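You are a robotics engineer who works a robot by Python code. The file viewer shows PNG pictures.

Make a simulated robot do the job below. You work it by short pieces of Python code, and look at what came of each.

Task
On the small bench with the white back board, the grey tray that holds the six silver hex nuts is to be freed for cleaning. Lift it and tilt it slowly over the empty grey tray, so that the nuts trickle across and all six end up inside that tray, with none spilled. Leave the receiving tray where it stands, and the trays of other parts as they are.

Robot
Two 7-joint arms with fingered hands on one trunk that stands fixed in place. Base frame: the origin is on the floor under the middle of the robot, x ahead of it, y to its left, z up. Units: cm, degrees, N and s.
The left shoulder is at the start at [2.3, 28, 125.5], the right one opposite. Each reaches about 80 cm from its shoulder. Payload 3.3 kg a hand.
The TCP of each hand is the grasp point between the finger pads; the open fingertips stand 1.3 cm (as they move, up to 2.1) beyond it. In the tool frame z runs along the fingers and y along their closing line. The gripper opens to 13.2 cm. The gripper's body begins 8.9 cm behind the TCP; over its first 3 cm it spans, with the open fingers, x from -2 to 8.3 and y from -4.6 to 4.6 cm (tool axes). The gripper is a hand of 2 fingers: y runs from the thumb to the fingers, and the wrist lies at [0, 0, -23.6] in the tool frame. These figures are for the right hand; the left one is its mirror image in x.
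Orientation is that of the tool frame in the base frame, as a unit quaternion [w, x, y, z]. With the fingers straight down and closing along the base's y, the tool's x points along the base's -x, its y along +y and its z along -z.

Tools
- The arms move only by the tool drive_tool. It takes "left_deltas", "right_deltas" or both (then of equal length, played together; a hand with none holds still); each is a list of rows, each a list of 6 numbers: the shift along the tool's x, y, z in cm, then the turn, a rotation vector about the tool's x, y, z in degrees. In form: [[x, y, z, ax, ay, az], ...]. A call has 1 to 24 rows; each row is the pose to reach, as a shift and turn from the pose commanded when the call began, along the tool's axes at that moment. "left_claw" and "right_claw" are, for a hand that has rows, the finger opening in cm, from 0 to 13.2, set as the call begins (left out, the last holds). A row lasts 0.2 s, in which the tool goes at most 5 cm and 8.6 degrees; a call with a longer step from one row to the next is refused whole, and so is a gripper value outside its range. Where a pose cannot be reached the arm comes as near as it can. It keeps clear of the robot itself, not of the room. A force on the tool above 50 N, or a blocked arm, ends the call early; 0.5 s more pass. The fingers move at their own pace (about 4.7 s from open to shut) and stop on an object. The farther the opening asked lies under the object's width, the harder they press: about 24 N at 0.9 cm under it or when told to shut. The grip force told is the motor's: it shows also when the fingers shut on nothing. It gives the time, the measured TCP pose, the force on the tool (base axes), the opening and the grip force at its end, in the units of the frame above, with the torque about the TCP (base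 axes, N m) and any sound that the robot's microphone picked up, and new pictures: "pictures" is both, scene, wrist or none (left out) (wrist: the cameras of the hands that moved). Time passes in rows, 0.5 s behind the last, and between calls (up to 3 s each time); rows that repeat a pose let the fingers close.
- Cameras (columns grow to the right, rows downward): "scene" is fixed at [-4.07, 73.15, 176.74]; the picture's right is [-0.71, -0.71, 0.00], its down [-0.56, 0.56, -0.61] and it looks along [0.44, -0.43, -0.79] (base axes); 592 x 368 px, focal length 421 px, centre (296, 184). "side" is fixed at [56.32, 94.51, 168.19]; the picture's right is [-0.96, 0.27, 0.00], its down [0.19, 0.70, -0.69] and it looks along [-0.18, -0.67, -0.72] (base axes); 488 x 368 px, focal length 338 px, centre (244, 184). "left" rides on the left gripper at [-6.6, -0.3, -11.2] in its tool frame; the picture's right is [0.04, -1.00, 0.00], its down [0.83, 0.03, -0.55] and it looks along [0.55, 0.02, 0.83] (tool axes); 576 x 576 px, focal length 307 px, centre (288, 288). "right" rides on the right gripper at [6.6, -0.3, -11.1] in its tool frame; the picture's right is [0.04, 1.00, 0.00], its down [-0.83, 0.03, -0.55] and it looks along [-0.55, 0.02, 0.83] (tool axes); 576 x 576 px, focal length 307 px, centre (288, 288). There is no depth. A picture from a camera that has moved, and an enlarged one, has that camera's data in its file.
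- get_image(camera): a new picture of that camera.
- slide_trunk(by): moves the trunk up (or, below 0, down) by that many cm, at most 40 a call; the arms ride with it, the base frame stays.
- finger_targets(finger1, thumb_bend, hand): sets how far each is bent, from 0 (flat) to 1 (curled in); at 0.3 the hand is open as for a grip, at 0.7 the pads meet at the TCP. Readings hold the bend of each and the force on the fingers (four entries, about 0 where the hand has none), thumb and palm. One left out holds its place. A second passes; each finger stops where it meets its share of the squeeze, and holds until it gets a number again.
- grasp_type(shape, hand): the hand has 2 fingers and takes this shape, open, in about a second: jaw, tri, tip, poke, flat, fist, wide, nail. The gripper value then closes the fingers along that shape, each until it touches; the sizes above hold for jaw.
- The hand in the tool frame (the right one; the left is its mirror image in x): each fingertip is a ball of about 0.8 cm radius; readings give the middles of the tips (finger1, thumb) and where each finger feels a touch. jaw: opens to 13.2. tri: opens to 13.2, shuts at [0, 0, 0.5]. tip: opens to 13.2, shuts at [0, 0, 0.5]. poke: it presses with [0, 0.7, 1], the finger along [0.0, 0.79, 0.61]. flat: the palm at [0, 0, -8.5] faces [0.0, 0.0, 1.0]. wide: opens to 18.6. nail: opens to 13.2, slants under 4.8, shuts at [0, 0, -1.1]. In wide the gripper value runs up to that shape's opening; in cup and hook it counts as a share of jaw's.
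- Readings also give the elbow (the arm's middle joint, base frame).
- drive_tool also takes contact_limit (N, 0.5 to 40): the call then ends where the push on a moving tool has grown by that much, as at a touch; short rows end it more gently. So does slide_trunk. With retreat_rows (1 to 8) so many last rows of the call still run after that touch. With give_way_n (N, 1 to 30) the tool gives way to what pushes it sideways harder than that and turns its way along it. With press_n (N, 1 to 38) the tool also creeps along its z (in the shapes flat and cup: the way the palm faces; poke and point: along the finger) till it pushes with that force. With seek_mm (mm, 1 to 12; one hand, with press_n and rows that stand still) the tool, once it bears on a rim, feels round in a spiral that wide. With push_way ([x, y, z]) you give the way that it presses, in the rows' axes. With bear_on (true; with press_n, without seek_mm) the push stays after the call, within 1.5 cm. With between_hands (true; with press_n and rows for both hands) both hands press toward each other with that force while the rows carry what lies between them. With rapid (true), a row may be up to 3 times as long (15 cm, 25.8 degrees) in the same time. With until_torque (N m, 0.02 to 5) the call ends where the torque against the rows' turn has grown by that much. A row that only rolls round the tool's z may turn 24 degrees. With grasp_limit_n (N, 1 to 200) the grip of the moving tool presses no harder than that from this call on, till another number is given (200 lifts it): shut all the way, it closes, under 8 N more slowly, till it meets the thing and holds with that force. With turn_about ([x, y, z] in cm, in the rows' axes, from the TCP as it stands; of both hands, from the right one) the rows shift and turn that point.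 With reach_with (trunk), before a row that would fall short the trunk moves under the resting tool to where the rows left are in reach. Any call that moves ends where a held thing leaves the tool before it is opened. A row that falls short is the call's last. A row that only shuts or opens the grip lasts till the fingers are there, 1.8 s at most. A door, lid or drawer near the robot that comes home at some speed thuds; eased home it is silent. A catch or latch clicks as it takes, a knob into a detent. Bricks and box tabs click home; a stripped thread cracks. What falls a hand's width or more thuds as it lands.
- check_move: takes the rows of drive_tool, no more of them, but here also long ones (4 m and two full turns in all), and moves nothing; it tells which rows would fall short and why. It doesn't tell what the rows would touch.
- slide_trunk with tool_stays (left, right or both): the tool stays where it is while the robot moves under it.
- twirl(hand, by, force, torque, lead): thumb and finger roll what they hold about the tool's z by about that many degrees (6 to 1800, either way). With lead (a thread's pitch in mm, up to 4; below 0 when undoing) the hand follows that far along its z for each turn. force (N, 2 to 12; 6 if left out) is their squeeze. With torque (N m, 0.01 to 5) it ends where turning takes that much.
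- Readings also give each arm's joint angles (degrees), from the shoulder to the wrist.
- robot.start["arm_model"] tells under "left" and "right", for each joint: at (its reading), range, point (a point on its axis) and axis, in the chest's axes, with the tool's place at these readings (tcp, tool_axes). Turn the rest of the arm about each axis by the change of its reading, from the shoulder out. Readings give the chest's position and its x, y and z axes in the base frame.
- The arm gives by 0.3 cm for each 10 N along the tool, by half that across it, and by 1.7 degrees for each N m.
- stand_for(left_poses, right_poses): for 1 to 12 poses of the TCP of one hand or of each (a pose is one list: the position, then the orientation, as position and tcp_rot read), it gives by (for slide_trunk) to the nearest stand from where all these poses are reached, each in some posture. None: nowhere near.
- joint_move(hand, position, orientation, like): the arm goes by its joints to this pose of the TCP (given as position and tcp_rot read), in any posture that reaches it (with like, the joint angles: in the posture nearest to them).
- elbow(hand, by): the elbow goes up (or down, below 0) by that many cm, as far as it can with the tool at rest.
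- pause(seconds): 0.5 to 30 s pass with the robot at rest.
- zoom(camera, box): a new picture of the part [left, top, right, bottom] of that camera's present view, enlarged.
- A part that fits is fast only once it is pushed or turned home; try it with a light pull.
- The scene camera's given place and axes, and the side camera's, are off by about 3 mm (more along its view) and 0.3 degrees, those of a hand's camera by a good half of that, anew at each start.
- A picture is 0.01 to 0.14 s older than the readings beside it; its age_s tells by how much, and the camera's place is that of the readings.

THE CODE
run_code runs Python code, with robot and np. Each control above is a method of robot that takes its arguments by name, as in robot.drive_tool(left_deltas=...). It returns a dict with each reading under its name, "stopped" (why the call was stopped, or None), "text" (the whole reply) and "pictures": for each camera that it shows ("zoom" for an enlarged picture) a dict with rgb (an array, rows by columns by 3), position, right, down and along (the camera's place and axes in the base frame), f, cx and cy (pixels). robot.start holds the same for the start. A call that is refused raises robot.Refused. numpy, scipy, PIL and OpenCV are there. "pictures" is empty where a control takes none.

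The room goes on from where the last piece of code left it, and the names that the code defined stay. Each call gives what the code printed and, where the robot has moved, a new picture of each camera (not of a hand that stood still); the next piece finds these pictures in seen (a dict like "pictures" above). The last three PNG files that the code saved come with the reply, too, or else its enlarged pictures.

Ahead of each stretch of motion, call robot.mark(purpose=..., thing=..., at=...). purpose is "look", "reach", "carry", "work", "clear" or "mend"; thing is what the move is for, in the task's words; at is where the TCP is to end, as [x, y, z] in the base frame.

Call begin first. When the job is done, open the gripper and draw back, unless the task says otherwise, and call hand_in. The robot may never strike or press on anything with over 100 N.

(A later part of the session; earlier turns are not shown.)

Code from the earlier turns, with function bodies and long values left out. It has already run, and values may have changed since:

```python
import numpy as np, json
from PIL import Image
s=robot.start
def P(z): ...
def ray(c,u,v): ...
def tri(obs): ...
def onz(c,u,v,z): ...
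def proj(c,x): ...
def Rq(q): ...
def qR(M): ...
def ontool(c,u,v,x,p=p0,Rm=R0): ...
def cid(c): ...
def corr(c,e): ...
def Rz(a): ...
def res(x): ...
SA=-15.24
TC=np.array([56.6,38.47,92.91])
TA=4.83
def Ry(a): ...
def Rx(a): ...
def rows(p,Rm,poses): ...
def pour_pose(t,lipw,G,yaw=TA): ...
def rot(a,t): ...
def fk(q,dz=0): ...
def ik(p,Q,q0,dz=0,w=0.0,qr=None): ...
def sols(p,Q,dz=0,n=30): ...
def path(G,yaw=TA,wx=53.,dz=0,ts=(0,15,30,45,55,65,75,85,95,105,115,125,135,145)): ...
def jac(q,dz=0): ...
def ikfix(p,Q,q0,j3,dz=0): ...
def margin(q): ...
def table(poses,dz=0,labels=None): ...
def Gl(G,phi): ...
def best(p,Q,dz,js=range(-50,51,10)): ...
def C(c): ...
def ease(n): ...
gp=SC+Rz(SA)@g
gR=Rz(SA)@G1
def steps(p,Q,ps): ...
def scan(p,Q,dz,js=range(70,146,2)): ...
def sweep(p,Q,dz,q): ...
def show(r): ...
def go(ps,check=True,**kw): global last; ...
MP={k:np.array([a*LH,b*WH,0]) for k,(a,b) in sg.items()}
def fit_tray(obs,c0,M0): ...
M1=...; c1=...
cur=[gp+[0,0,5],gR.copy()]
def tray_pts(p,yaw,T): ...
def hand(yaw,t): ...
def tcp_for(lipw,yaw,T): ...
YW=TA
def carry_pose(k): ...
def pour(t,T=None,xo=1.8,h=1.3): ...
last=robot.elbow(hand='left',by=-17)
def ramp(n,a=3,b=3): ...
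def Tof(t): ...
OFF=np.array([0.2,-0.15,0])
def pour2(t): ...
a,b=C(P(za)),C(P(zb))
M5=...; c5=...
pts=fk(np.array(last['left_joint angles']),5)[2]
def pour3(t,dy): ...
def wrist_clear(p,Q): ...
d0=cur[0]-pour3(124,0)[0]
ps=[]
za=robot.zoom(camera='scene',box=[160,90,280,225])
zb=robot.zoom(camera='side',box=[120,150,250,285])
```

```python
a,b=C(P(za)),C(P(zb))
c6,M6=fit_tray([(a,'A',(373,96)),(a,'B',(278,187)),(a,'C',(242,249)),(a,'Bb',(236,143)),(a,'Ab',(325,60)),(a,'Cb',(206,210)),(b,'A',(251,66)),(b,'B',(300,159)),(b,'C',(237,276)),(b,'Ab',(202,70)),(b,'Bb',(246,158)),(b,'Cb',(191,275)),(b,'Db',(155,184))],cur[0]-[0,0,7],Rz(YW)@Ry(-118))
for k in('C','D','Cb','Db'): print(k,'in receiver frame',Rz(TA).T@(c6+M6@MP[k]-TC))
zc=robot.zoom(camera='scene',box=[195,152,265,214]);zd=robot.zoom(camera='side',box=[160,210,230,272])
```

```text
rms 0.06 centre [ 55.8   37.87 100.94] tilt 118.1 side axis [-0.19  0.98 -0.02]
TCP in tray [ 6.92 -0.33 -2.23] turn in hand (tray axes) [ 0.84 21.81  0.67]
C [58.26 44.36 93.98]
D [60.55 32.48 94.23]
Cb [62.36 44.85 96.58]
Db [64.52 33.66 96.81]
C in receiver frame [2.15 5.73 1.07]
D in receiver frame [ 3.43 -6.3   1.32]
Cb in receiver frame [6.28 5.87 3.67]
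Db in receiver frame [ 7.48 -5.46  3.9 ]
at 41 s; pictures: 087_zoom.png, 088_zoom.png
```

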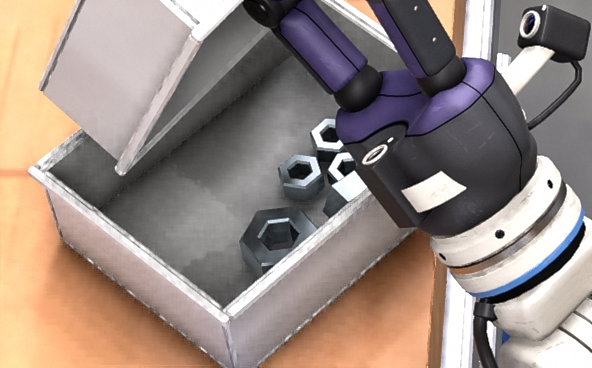

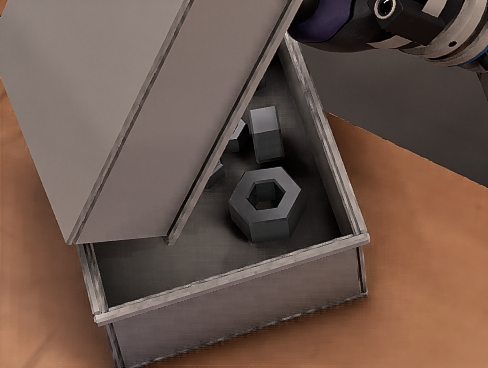

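```python
Rr=robot.get_image(camera='right')['pictures']['right'];u,v=proj(Rr,TC);print(u,v)
ze=robot.zoom(camera='right',box=[int(u-65),int(v-60),int(u+55),int(v+60)])
```

```text
444.770574730626 300.16540843247907
at 41 s; pictures: 090_zoom.png
```

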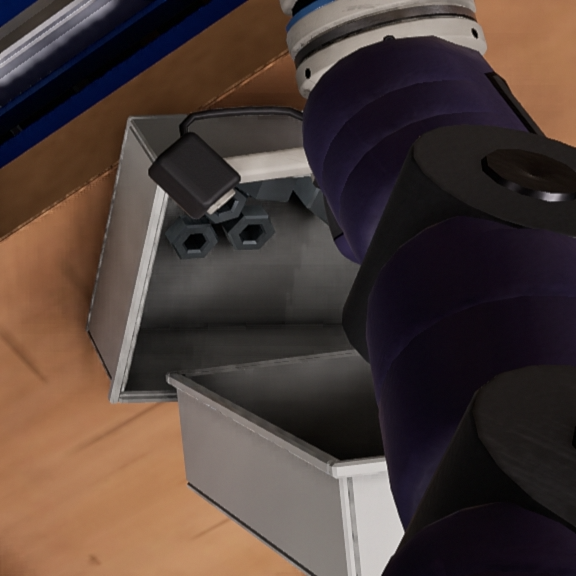

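```python
for uv in((194,241),(251,233),(226,205),(272,186),(317,190)): print('R',Rz(TA).T@(onz(P(ze),*uv,89.3)-TC))
for uv in((301,171),(328,133),(346,166),(275,235),(348,188)): print('S',Rz(TA).T@(onz(C(P(zc)),*uv,89.3)-TC))
from scipy.interpolate import PchipInterpolator as PI
# way back: tilt back while rising, then carry to the old place
hov=gp+[0,0,7.5]
key=np.array([[*cur[0],YW+6,140],[57.5,38.3,110.3,YW+3,110],[60,39.5,111,YW,75],[57,44,109.5,-1,42],[48.5,51.5,104.5,-10,16],[*hov,SA,2]])
f=PI([0,.2,.42,.64,.84,1],key)
def back(k):
    x=f(k);return x[:3],hand(x[3],x[4])
print(robot.check_move(left_deltas=rows(*cur,[back(k) for k in np.arange(1,21)/20]+[(gp+[0,0,3],gR),(gp,gR)]))['text'])
for k in np.arange(0,21)/20:
    x=f(k);print(x,[min(v[2] for v in tray_pts(x[:3],x[3],x[4]+d).values()).round(1) for d in(-22,0,20)],tray_pts(x[:3],x[3],x[4]+15)['Db'])
```

```text
R [-0.18 -3.89 -3.61]
R [-0.51 -1.45 -3.61]
R [-2.04 -2.86 -3.61]
R [-2.94 -1.06 -3.61]
R [-2.66  0.93 -3.61]
S [-0.39 -1.53 -3.61]
S [ 0.24 -3.84 -3.61]
S [-1.72 -3.03 -3.61]
S [-2.08  1.69 -3.61]
S [-2.66 -2.21 -3.61]
every row is in reach
left fingertips at the last pose, as now bent (base frame): [[42.3, 56.5, 90.6], [41.2, 56.8, 90.8]]
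[ 54.74  37.72 108.14  10.83 140.  ] [np.float64(94.2), np.float64(97.0), np.float64(100.9)] [ 69.48  34.73 104.4 ]
[ 55.47  37.82 108.84  10.06 132.66] [np.float64(94.4), np.float64(96.5), np.float64(100.1)] [ 69.59  34.53 103.35]
[ 56.18  37.96 109.46   9.3  125.22] [np.float64(94.8), np.float64(96.2), np.float64(99.2)] [ 69.44  34.35 102.28]
[ 56.86  38.12 109.96   8.55 117.66] [np.float64(95.2), np.float64(96.0), np.float64(98.4)] [ 69.03  34.19 101.2 ]
[ 57.5   38.3  110.3    7.83 110.  ] [np.float64(95.8), np.float64(95.8), np.float64(97.6)] [ 68.37  34.04 100.1 ]
[ 58.2   38.5  110.54   7.17 102.15] [np.float64(96.1), np.float64(95.8), np.float64(97.0)] [67.54 33.92 99.04]
[ 58.95  38.72 110.75   6.56  94.12] [np.float64(96.5), np.float64(96.1), np.float64(96.5)] [66.56 33.85 98.15]
[ 59.59  38.99 110.91   5.92  86.06] [np.float64(97.0), np.float64(96.6), np.float64(96.3)] [65.32 33.85 97.45]
[ 59.96  39.34 110.99   5.17  78.11] [np.float64(97.8), np.float64(96.6), np.float64(96.3)] [63.72 33.95 96.95]
[ 59.92  39.83 110.96   4.25  70.36] [np.float64(98.7), np.float64(96.8), np.float64(96.4)] [61.67 34.24 96.61]
[ 59.48  40.64 110.75   3.11  62.66] [np.float64(99.6), np.float64(97.0), np.float64(96.3)] [59.19 34.91 96.35]
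[ 58.75  41.71 110.39   1.79  55.06] [np.float64(100.6), np.float64(97.3), np.float64(96.0)] [56.43 35.93 96.19]
[ 57.82  42.95 109.92   0.3   47.68] [np.float64(101.5), np.float64(97.7), np.float64(95.8)] [53.54 37.22 96.16]
[ 56.77  44.28 109.38  -1.35  40.61] [np.float64(102.5), np.float64(98.2), np.float64(95.8)] [50.67 38.72 96.26]
[ 55.09  45.96 108.48  -3.45  33.6 ] [np.float64(103.2), np.float64(98.6), np.float64(95.6)] [47.23 40.72 96.18]
[ 52.81  47.94 107.21  -5.89  26.78] [np.float64(103.5), np.float64(98.6), np.float64(95.2)] [43.34 43.19 95.89]
[ 50.34  49.99 105.72  -8.31  20.47] [np.float64(103.2), np.float64(98.4), np.float64(94.6)] [39.5  45.81 95.46]
[ 48.08  51.85 104.19 -10.37  14.97] [np.float64(101.6), np.float64(98.1), np.float64(94.0)] [36.17 48.24 94.94]
[ 45.96  53.58 102.5  -12.16  10.1 ] [np.float64(99.9), np.float64(97.6), np.float64(93.2)] [33.22 50.49 94.22]
[ 43.84  55.25 100.59 -13.78   5.75] [np.float64(98.0), np.float64(96.7), np.float64(92.2)] [30.44 52.66 93.23]
[ 41.73  56.86  98.51 -15.24   2.  ] [np.float64(96.0), np.float64(95.5), np.float64(90.9)] [27.83 54.74 91.98]
at 41 s; pictures: scene, side
```

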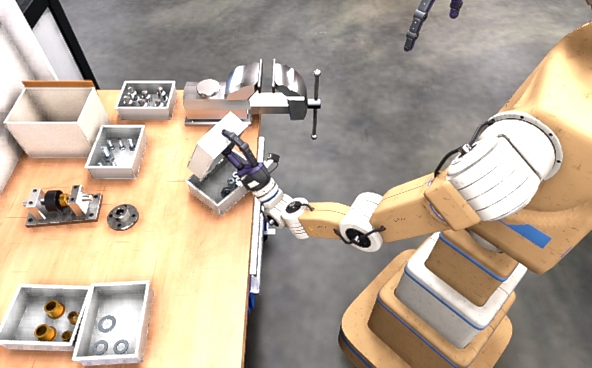

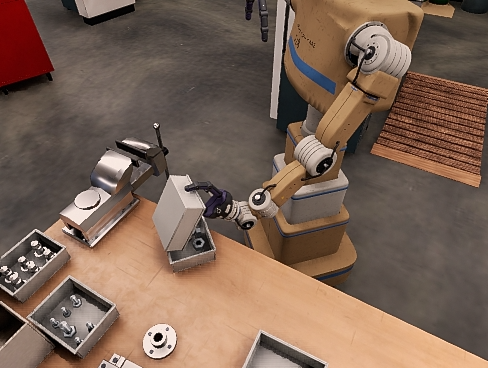

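```python
print(last['text'][-400:])
def sv(z,name,gam=.55,sc=2):
    im=(255*(P(z)['rgb']/255.)**gam).astype(np.uint8);I=Image.fromarray(im);I.resize((I.width*sc,I.height*sc),Image.LANCZOS).save(name)
q1=robot.zoom(camera='side',box=[175,212,225,262]);sv(q1,'a.png')
q2=robot.zoom(camera='scene',box=[200,145,262,200]);sv(q2,'b.png',.7)
q3=robot.zoom(camera='right',box=[400,265,470,345]);sv(q3,'c.png',.5)
```

```text
.0, 0.0, 0.0]
right_fingertips: [[-0.03, 7.36, 0.46], [0.03, -7.36, 0.54]]
right_joint angles: [164.7, -19.5, -130.3, 69.6, 0.9, 85.5, 143.4]
right_elbow: [11.04, -16.18, 155.88]
left joints allow a turn about the tool's z of: [200.0, -200.0]
trunk travel left (down, up): [-58.7, 17.4]
chest position: [0.5, 0.32, 130.45]
chest axes: [[1.0, 0.0, -0.0093], [0.0, 1.0, -0.0017], [0.0093, 0.0017, 1.0]]
at 41 s; pictures: a.png, b.png, c.png
```

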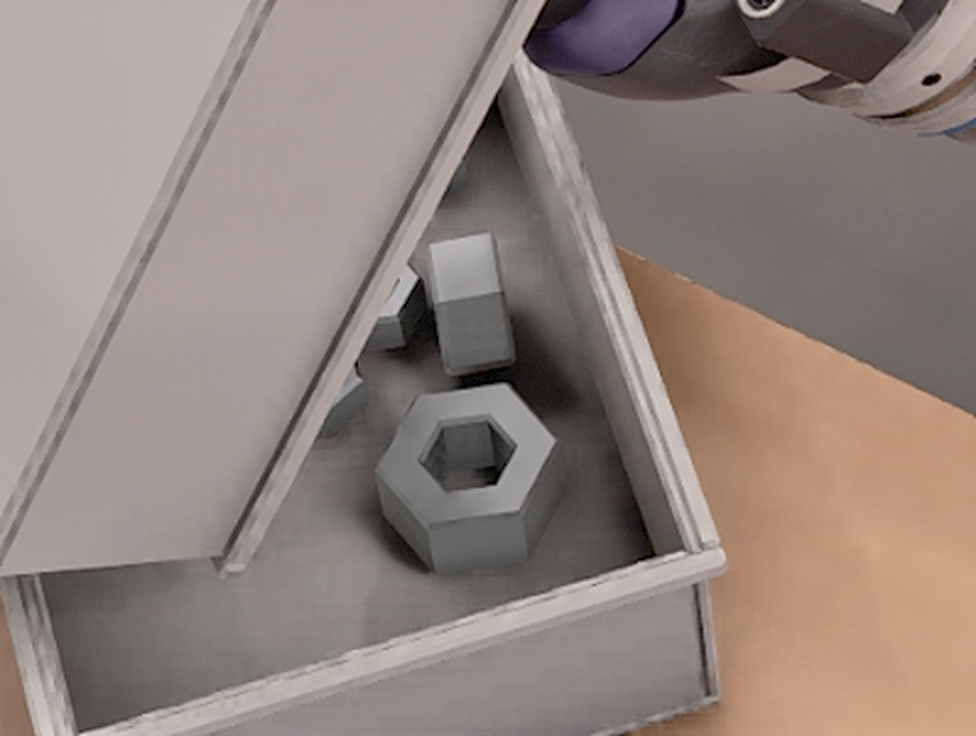

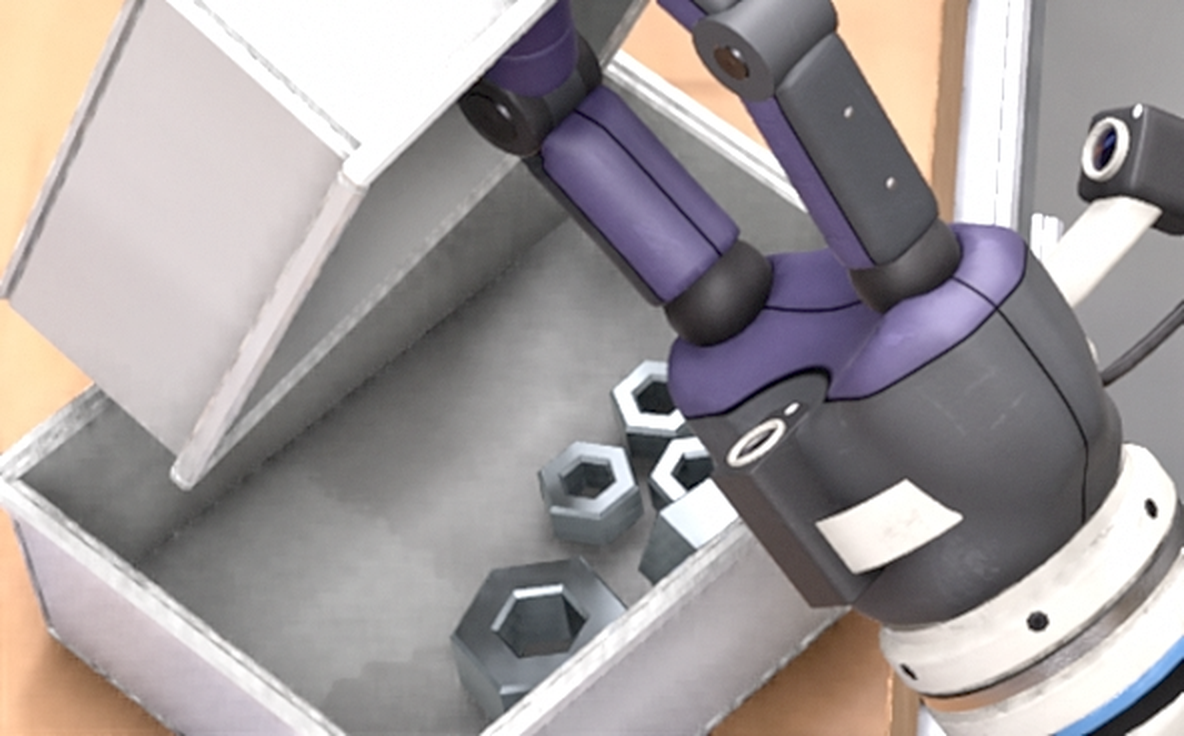

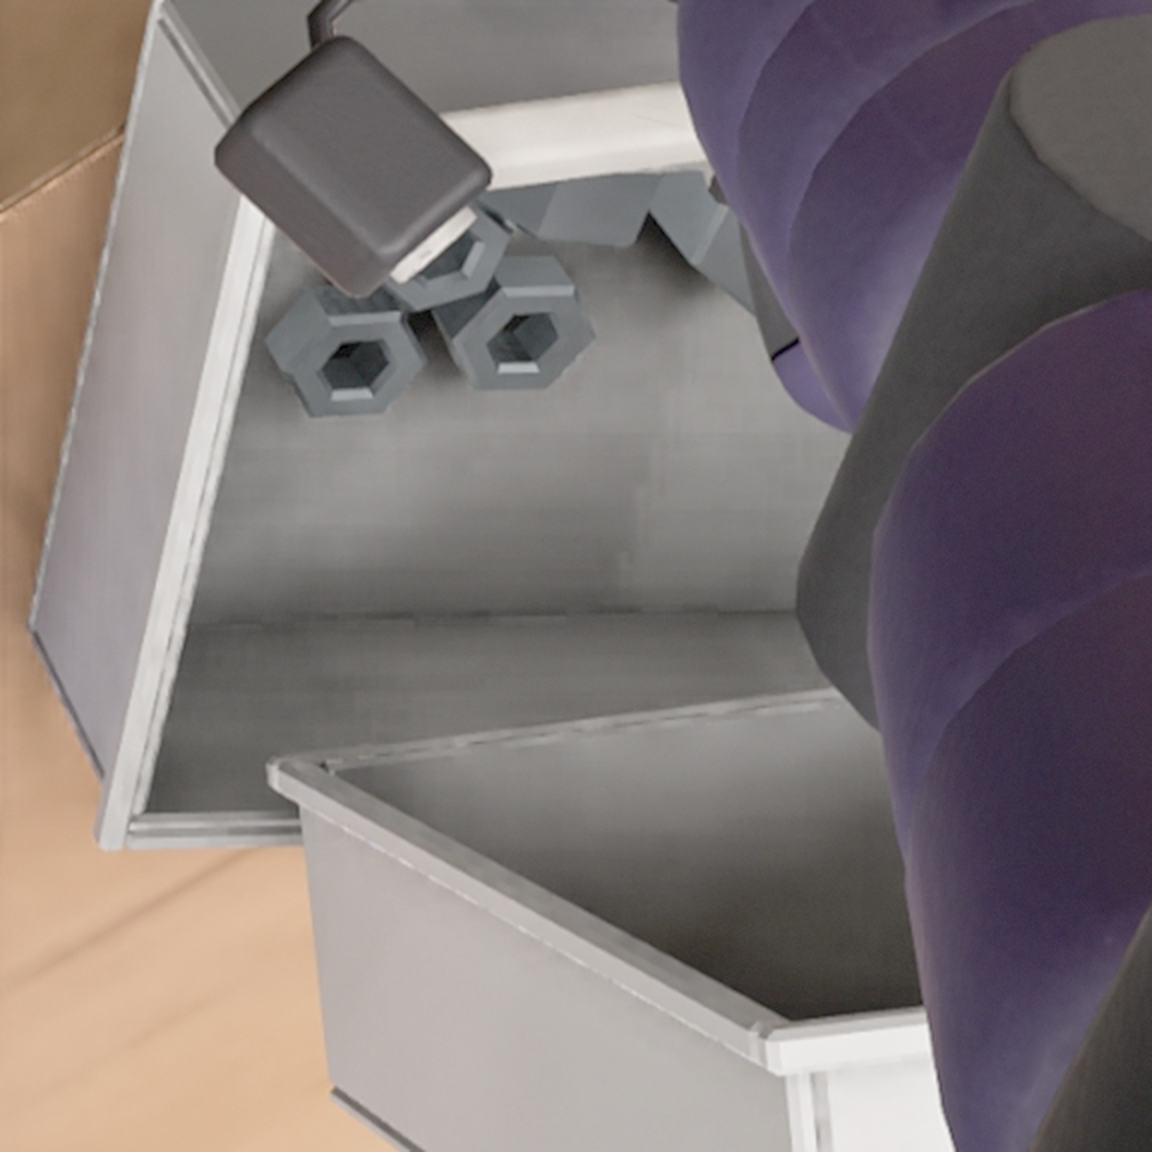

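```python
x6=Rz(TA).T@(onz(C(P(q1)),231,90,88.8)-TC);print(x6)
if np.linalg.norm(x6[:2]-[-1.9,-2.95])>2 and np.linalg.norm(x6[:2]-[0,-3.85])>2:
    ps=[back(k) for k in ramp(24,3,4)];print(steps(*cur,ps),[round(float(wrist_clear(*x)),1) for x in ps[:6]])
    robot.mark(purpose='carry',thing='emptied grey tray',at=[float(v) for v in gp])
    r=go(ps)
    za=robot.zoom(camera='scene',box=[150,215,280,345]);zb=robot.zoom(camera='side',box=[235,220,340,325]);zc=robot.zoom(camera='side',box=[140,195,240,280])
```

```text
[-4.36 -5.21 -4.11]
(np.float64(3.4448217073109704), np.float64(7.883669113950531)) [2.2, 3.3, 5.2, 7.8, 9.0, 9.0]
stopped None
clock 46.5
left_position [41.56, 56.63, 98.58]
left_tcp_rot [0.015, 0.794, 0.607, 0.011]
left_wrist_force [0.5, -1.3, -0.5]
left_ft_torque [-0.03, -0.08, -0.02]
left_width 0.15
left_gripper_force 23.8
left_finger forces [20.9, 0.0, 0.1, 0.0, 21.6, 0.1]
left_fingertips [[-0.05, 0.57, 0.29], [0.1, -0.81, 0.45]]
left_joint angles [99.0, 55.6, -113.1, 53.1, -77.7, 13.9, 73.1]
left_elbow [20.8, 50.56, 132.36]
chest position [0.6, 0.32, 130.48]
* left_touch [[-0.05, 0.2, 0.58], [-0.02, -0.21, 0.31]]
* left joints allow a turn about the tool's z of [260.0, -100.0]
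err [-0.17 -0.23  0.07] [-0.08 -0.12  0.03]
at 46 s; pictures: scene, left, side, 098_zoom.png, 099_zoom.png, 100_zoom.png
```

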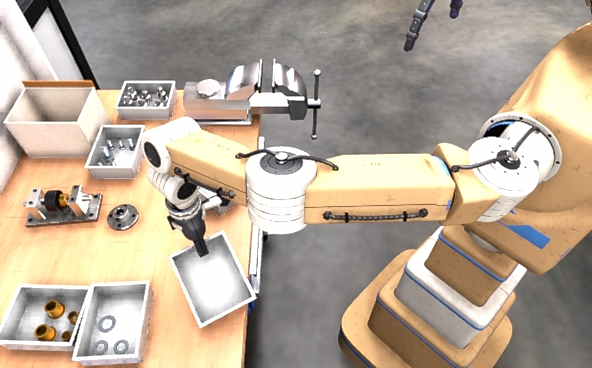

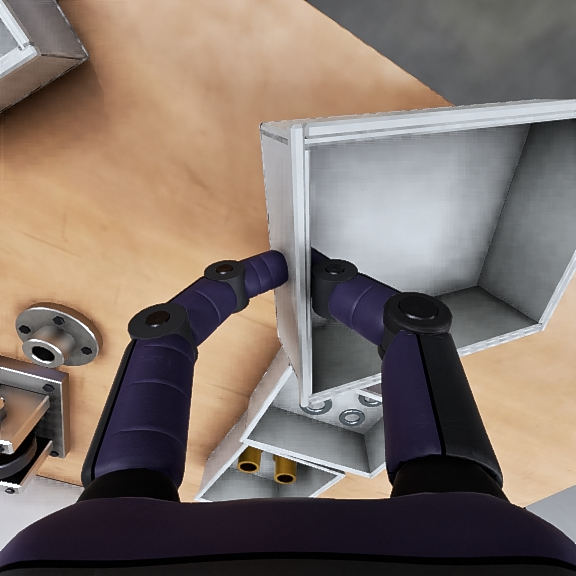

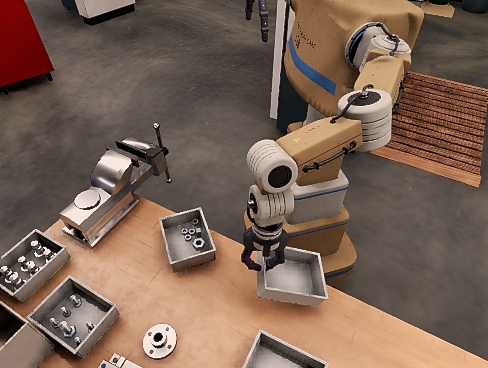

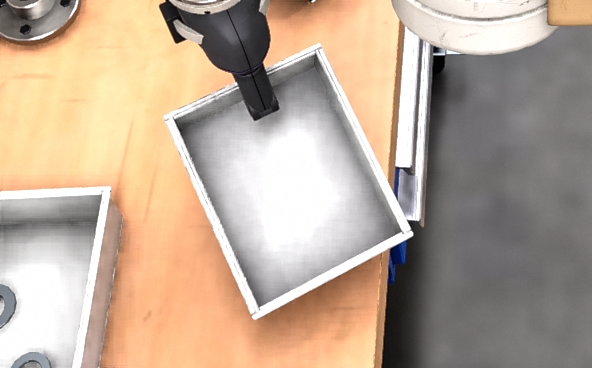

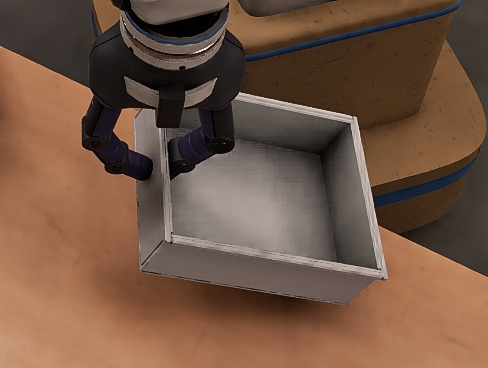

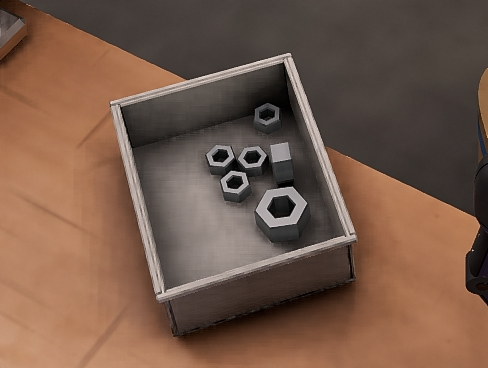

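```python
a,b=C(P(za)),C(P(zb))
c7,M7=fit_tray([(a,'A',(320,44)),(a,'B',(163,117)),(a,'C',(254,320)),(a,'D',(413,235)),(b,'B',(166,239)),(b,'C',(387,278)),(b,'D',(357,117)),(b,'Bb',(140,271)),(b,'Cb',(349,306))],c1,M1)
tin=M7.T@(np.array(last['left_position'])-c7)
dn=gp+Rz(SA)@[0.8,0,0];dn[2]=92.91+tin[2]-0.1;print(dn)
h0=cur[0].copy()
ps=[(np.r_[h0[:2]+(dn-h0)[:2]*k*k,h0[2]+(dn[2]-h0[2])*k],hand(SA,2*(1-k))) for k in ramp(17,2,4)]
robot.mark(purpose='carry',thing='emptied grey tray',at=[float(v) for v in dn])
r=go(ps,contact_limit=5)
zb=robot.zoom(camera='side',box=[240,240,340,330])
```

```text
rms 0.08 centre [33.86 58.93 97.87] tilt 19.9 side axis [0.26 0.97 0.02]
TCP in tray [ 7.8  -0.23 -2.05] turn in hand (tray axes) [  1.22 -17.7    0.14]
C [28.37 66.69 95.36]
D [25.28 54.99 95.12]
Cb [30.22 65.93 90.91]
Db [27.3  54.91 90.69]
[42.5  56.65 90.76]
stopped None
clock 50.4
left_position [42.4, 56.58, 90.85]
left_tcp_rot [-0.001, 0.794, 0.608, 0.001]
left_wrist_force [-0.6, 0.7, 1.4]
left_ft_torque [0.02, 0.03, 0.01]
left_width 0.11
left_gripper_force 23.7
left_finger forces [22.0, 0.0, 0.1, 0.0, 22.7, 0.1]
left_fingertips [[0.06, 0.72, 0.33], [0.01, -0.59, 0.45]]
left_joint angles [86.5, 45.3, -120.1, 37.6, -66.2, 23.4, 73.0]
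left_elbow [24.25, 46.98, 127.86]
chest position [0.5, 0.27, 130.48]
* left_touch [[-0.04, 0.2, 0.4], [0.01, -0.14, 0.38]]
* left joints allow a turn about the tool's z of [260.0, -110.0]
err [-0.1  -0.07  0.09] [ 0.16 -0.02  0.13]
at 50 s; pictures: scene, left, side, 104_zoom.png
```

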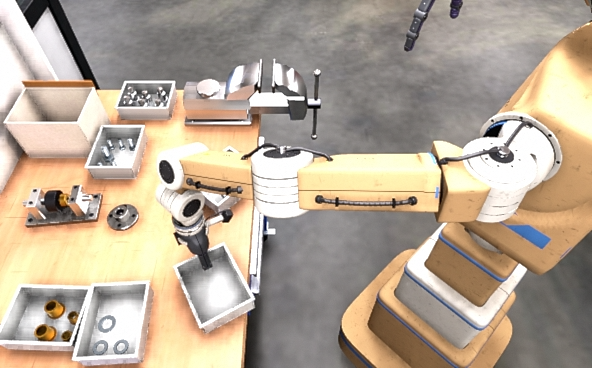

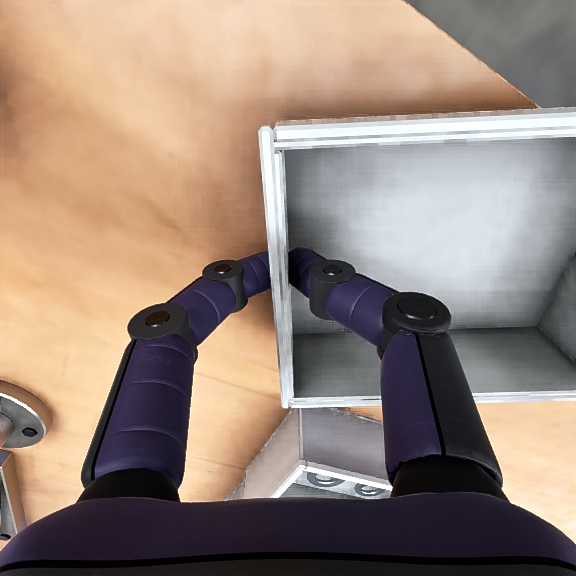

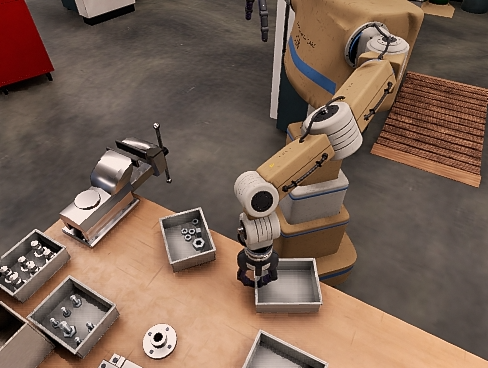

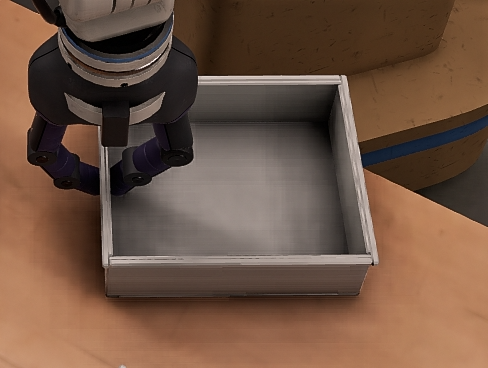

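```python
h0=cur[0].copy();Q=cur[1].copy()
ps=[(h0,Q)]*5+[(h0+np.array([-4*k**3,-3*k**3,17*k]),Q) for k in ease(12)]
robot.mark(purpose='clear',thing='emptied grey tray',at=[float(v) for v in ps[-1][0]])
r=go(ps,left_claw=9)
zc=robot.zoom(camera='side',box=[140,195,340,330])
A_=s['pictures']['scene']['rgb'];B_=robot.get_image(camera='scene')['pictures']['scene']['rgb']
Image.fromarray(np.hstack([A_[:,:330],B_[:,:330]])).resize((1320,736),Image.LANCZOS).save('a.png');sv(zc,'b.png',.9)
```

```text
stopped None
clock 55.6
left_position [38.26, 53.52, 107.68]
left_tcp_rot [-0.001, 0.794, 0.608, 0.002]
left_wrist_force [-0.6, -0.7, -0.1]
left_ft_torque [-0.02, 0.02, -0.01]
left_width 8.85
left_gripper_force 0.1
left_finger forces [0.1, 0.0, 0.1, 0.1, 0.0, 0.0]
left_fingertips [[0.03, 5.31, 0.44], [-0.02, -5.33, 0.53]]
left_joint angles [126.4, 57.5, -132.3, 75.2, -84.2, 20.2, 86.7]
left_elbow [17.31, 51.61, 139.1]
chest position [0.46, 0.32, 130.52]
* left joints allow a turn about the tool's z of [260.0, -80.0]
err [-0.24 -0.13 -0.08] [ 0.23 -0.11  0.13]
at 56 s; pictures: scene, left, side, a.png, b.png
```

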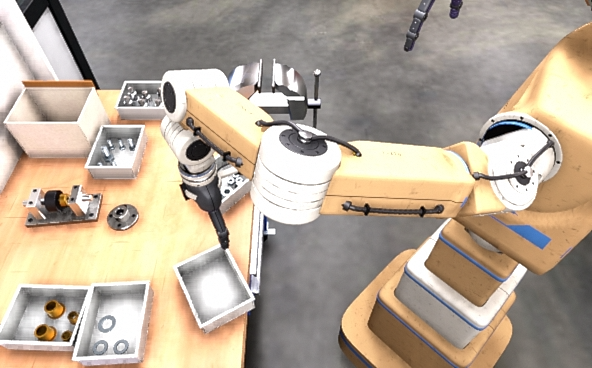

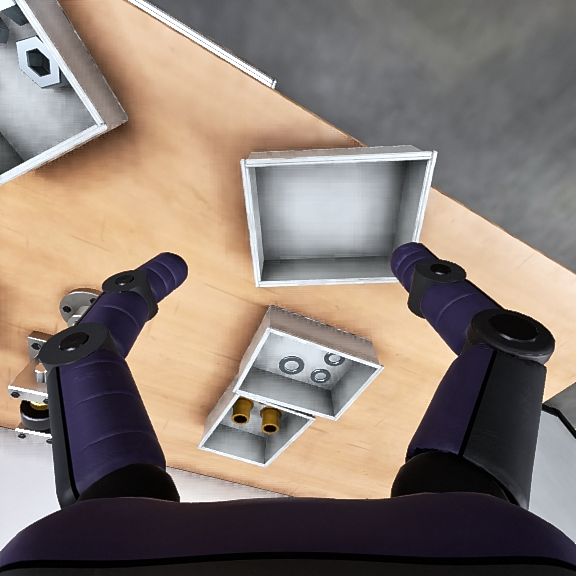

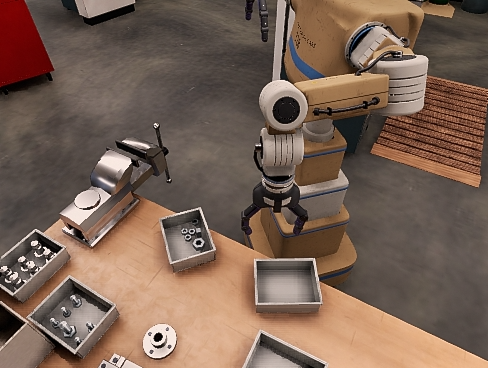

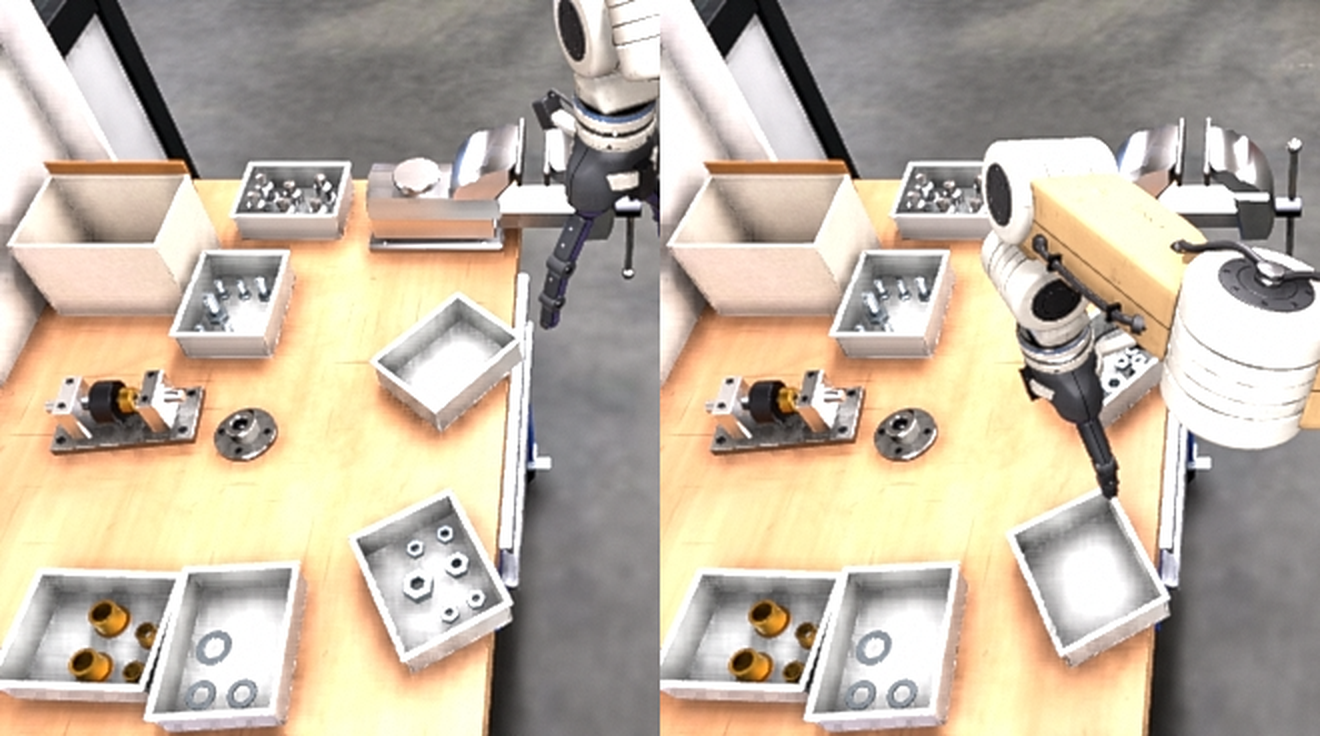

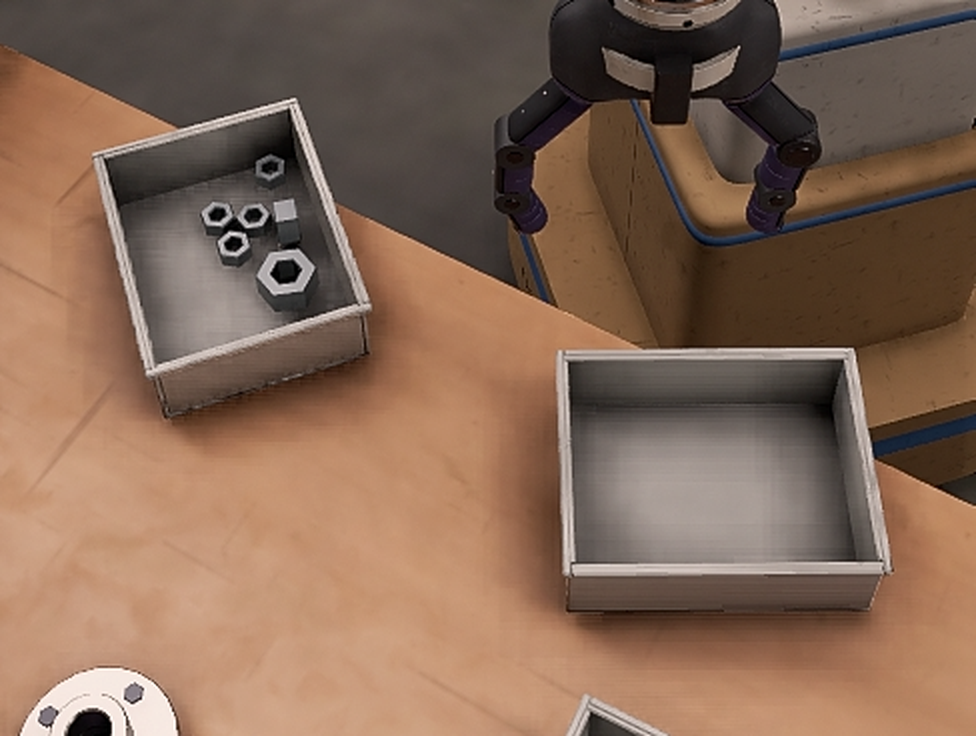

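Request:
hand_in()

```text
Handed in.
```

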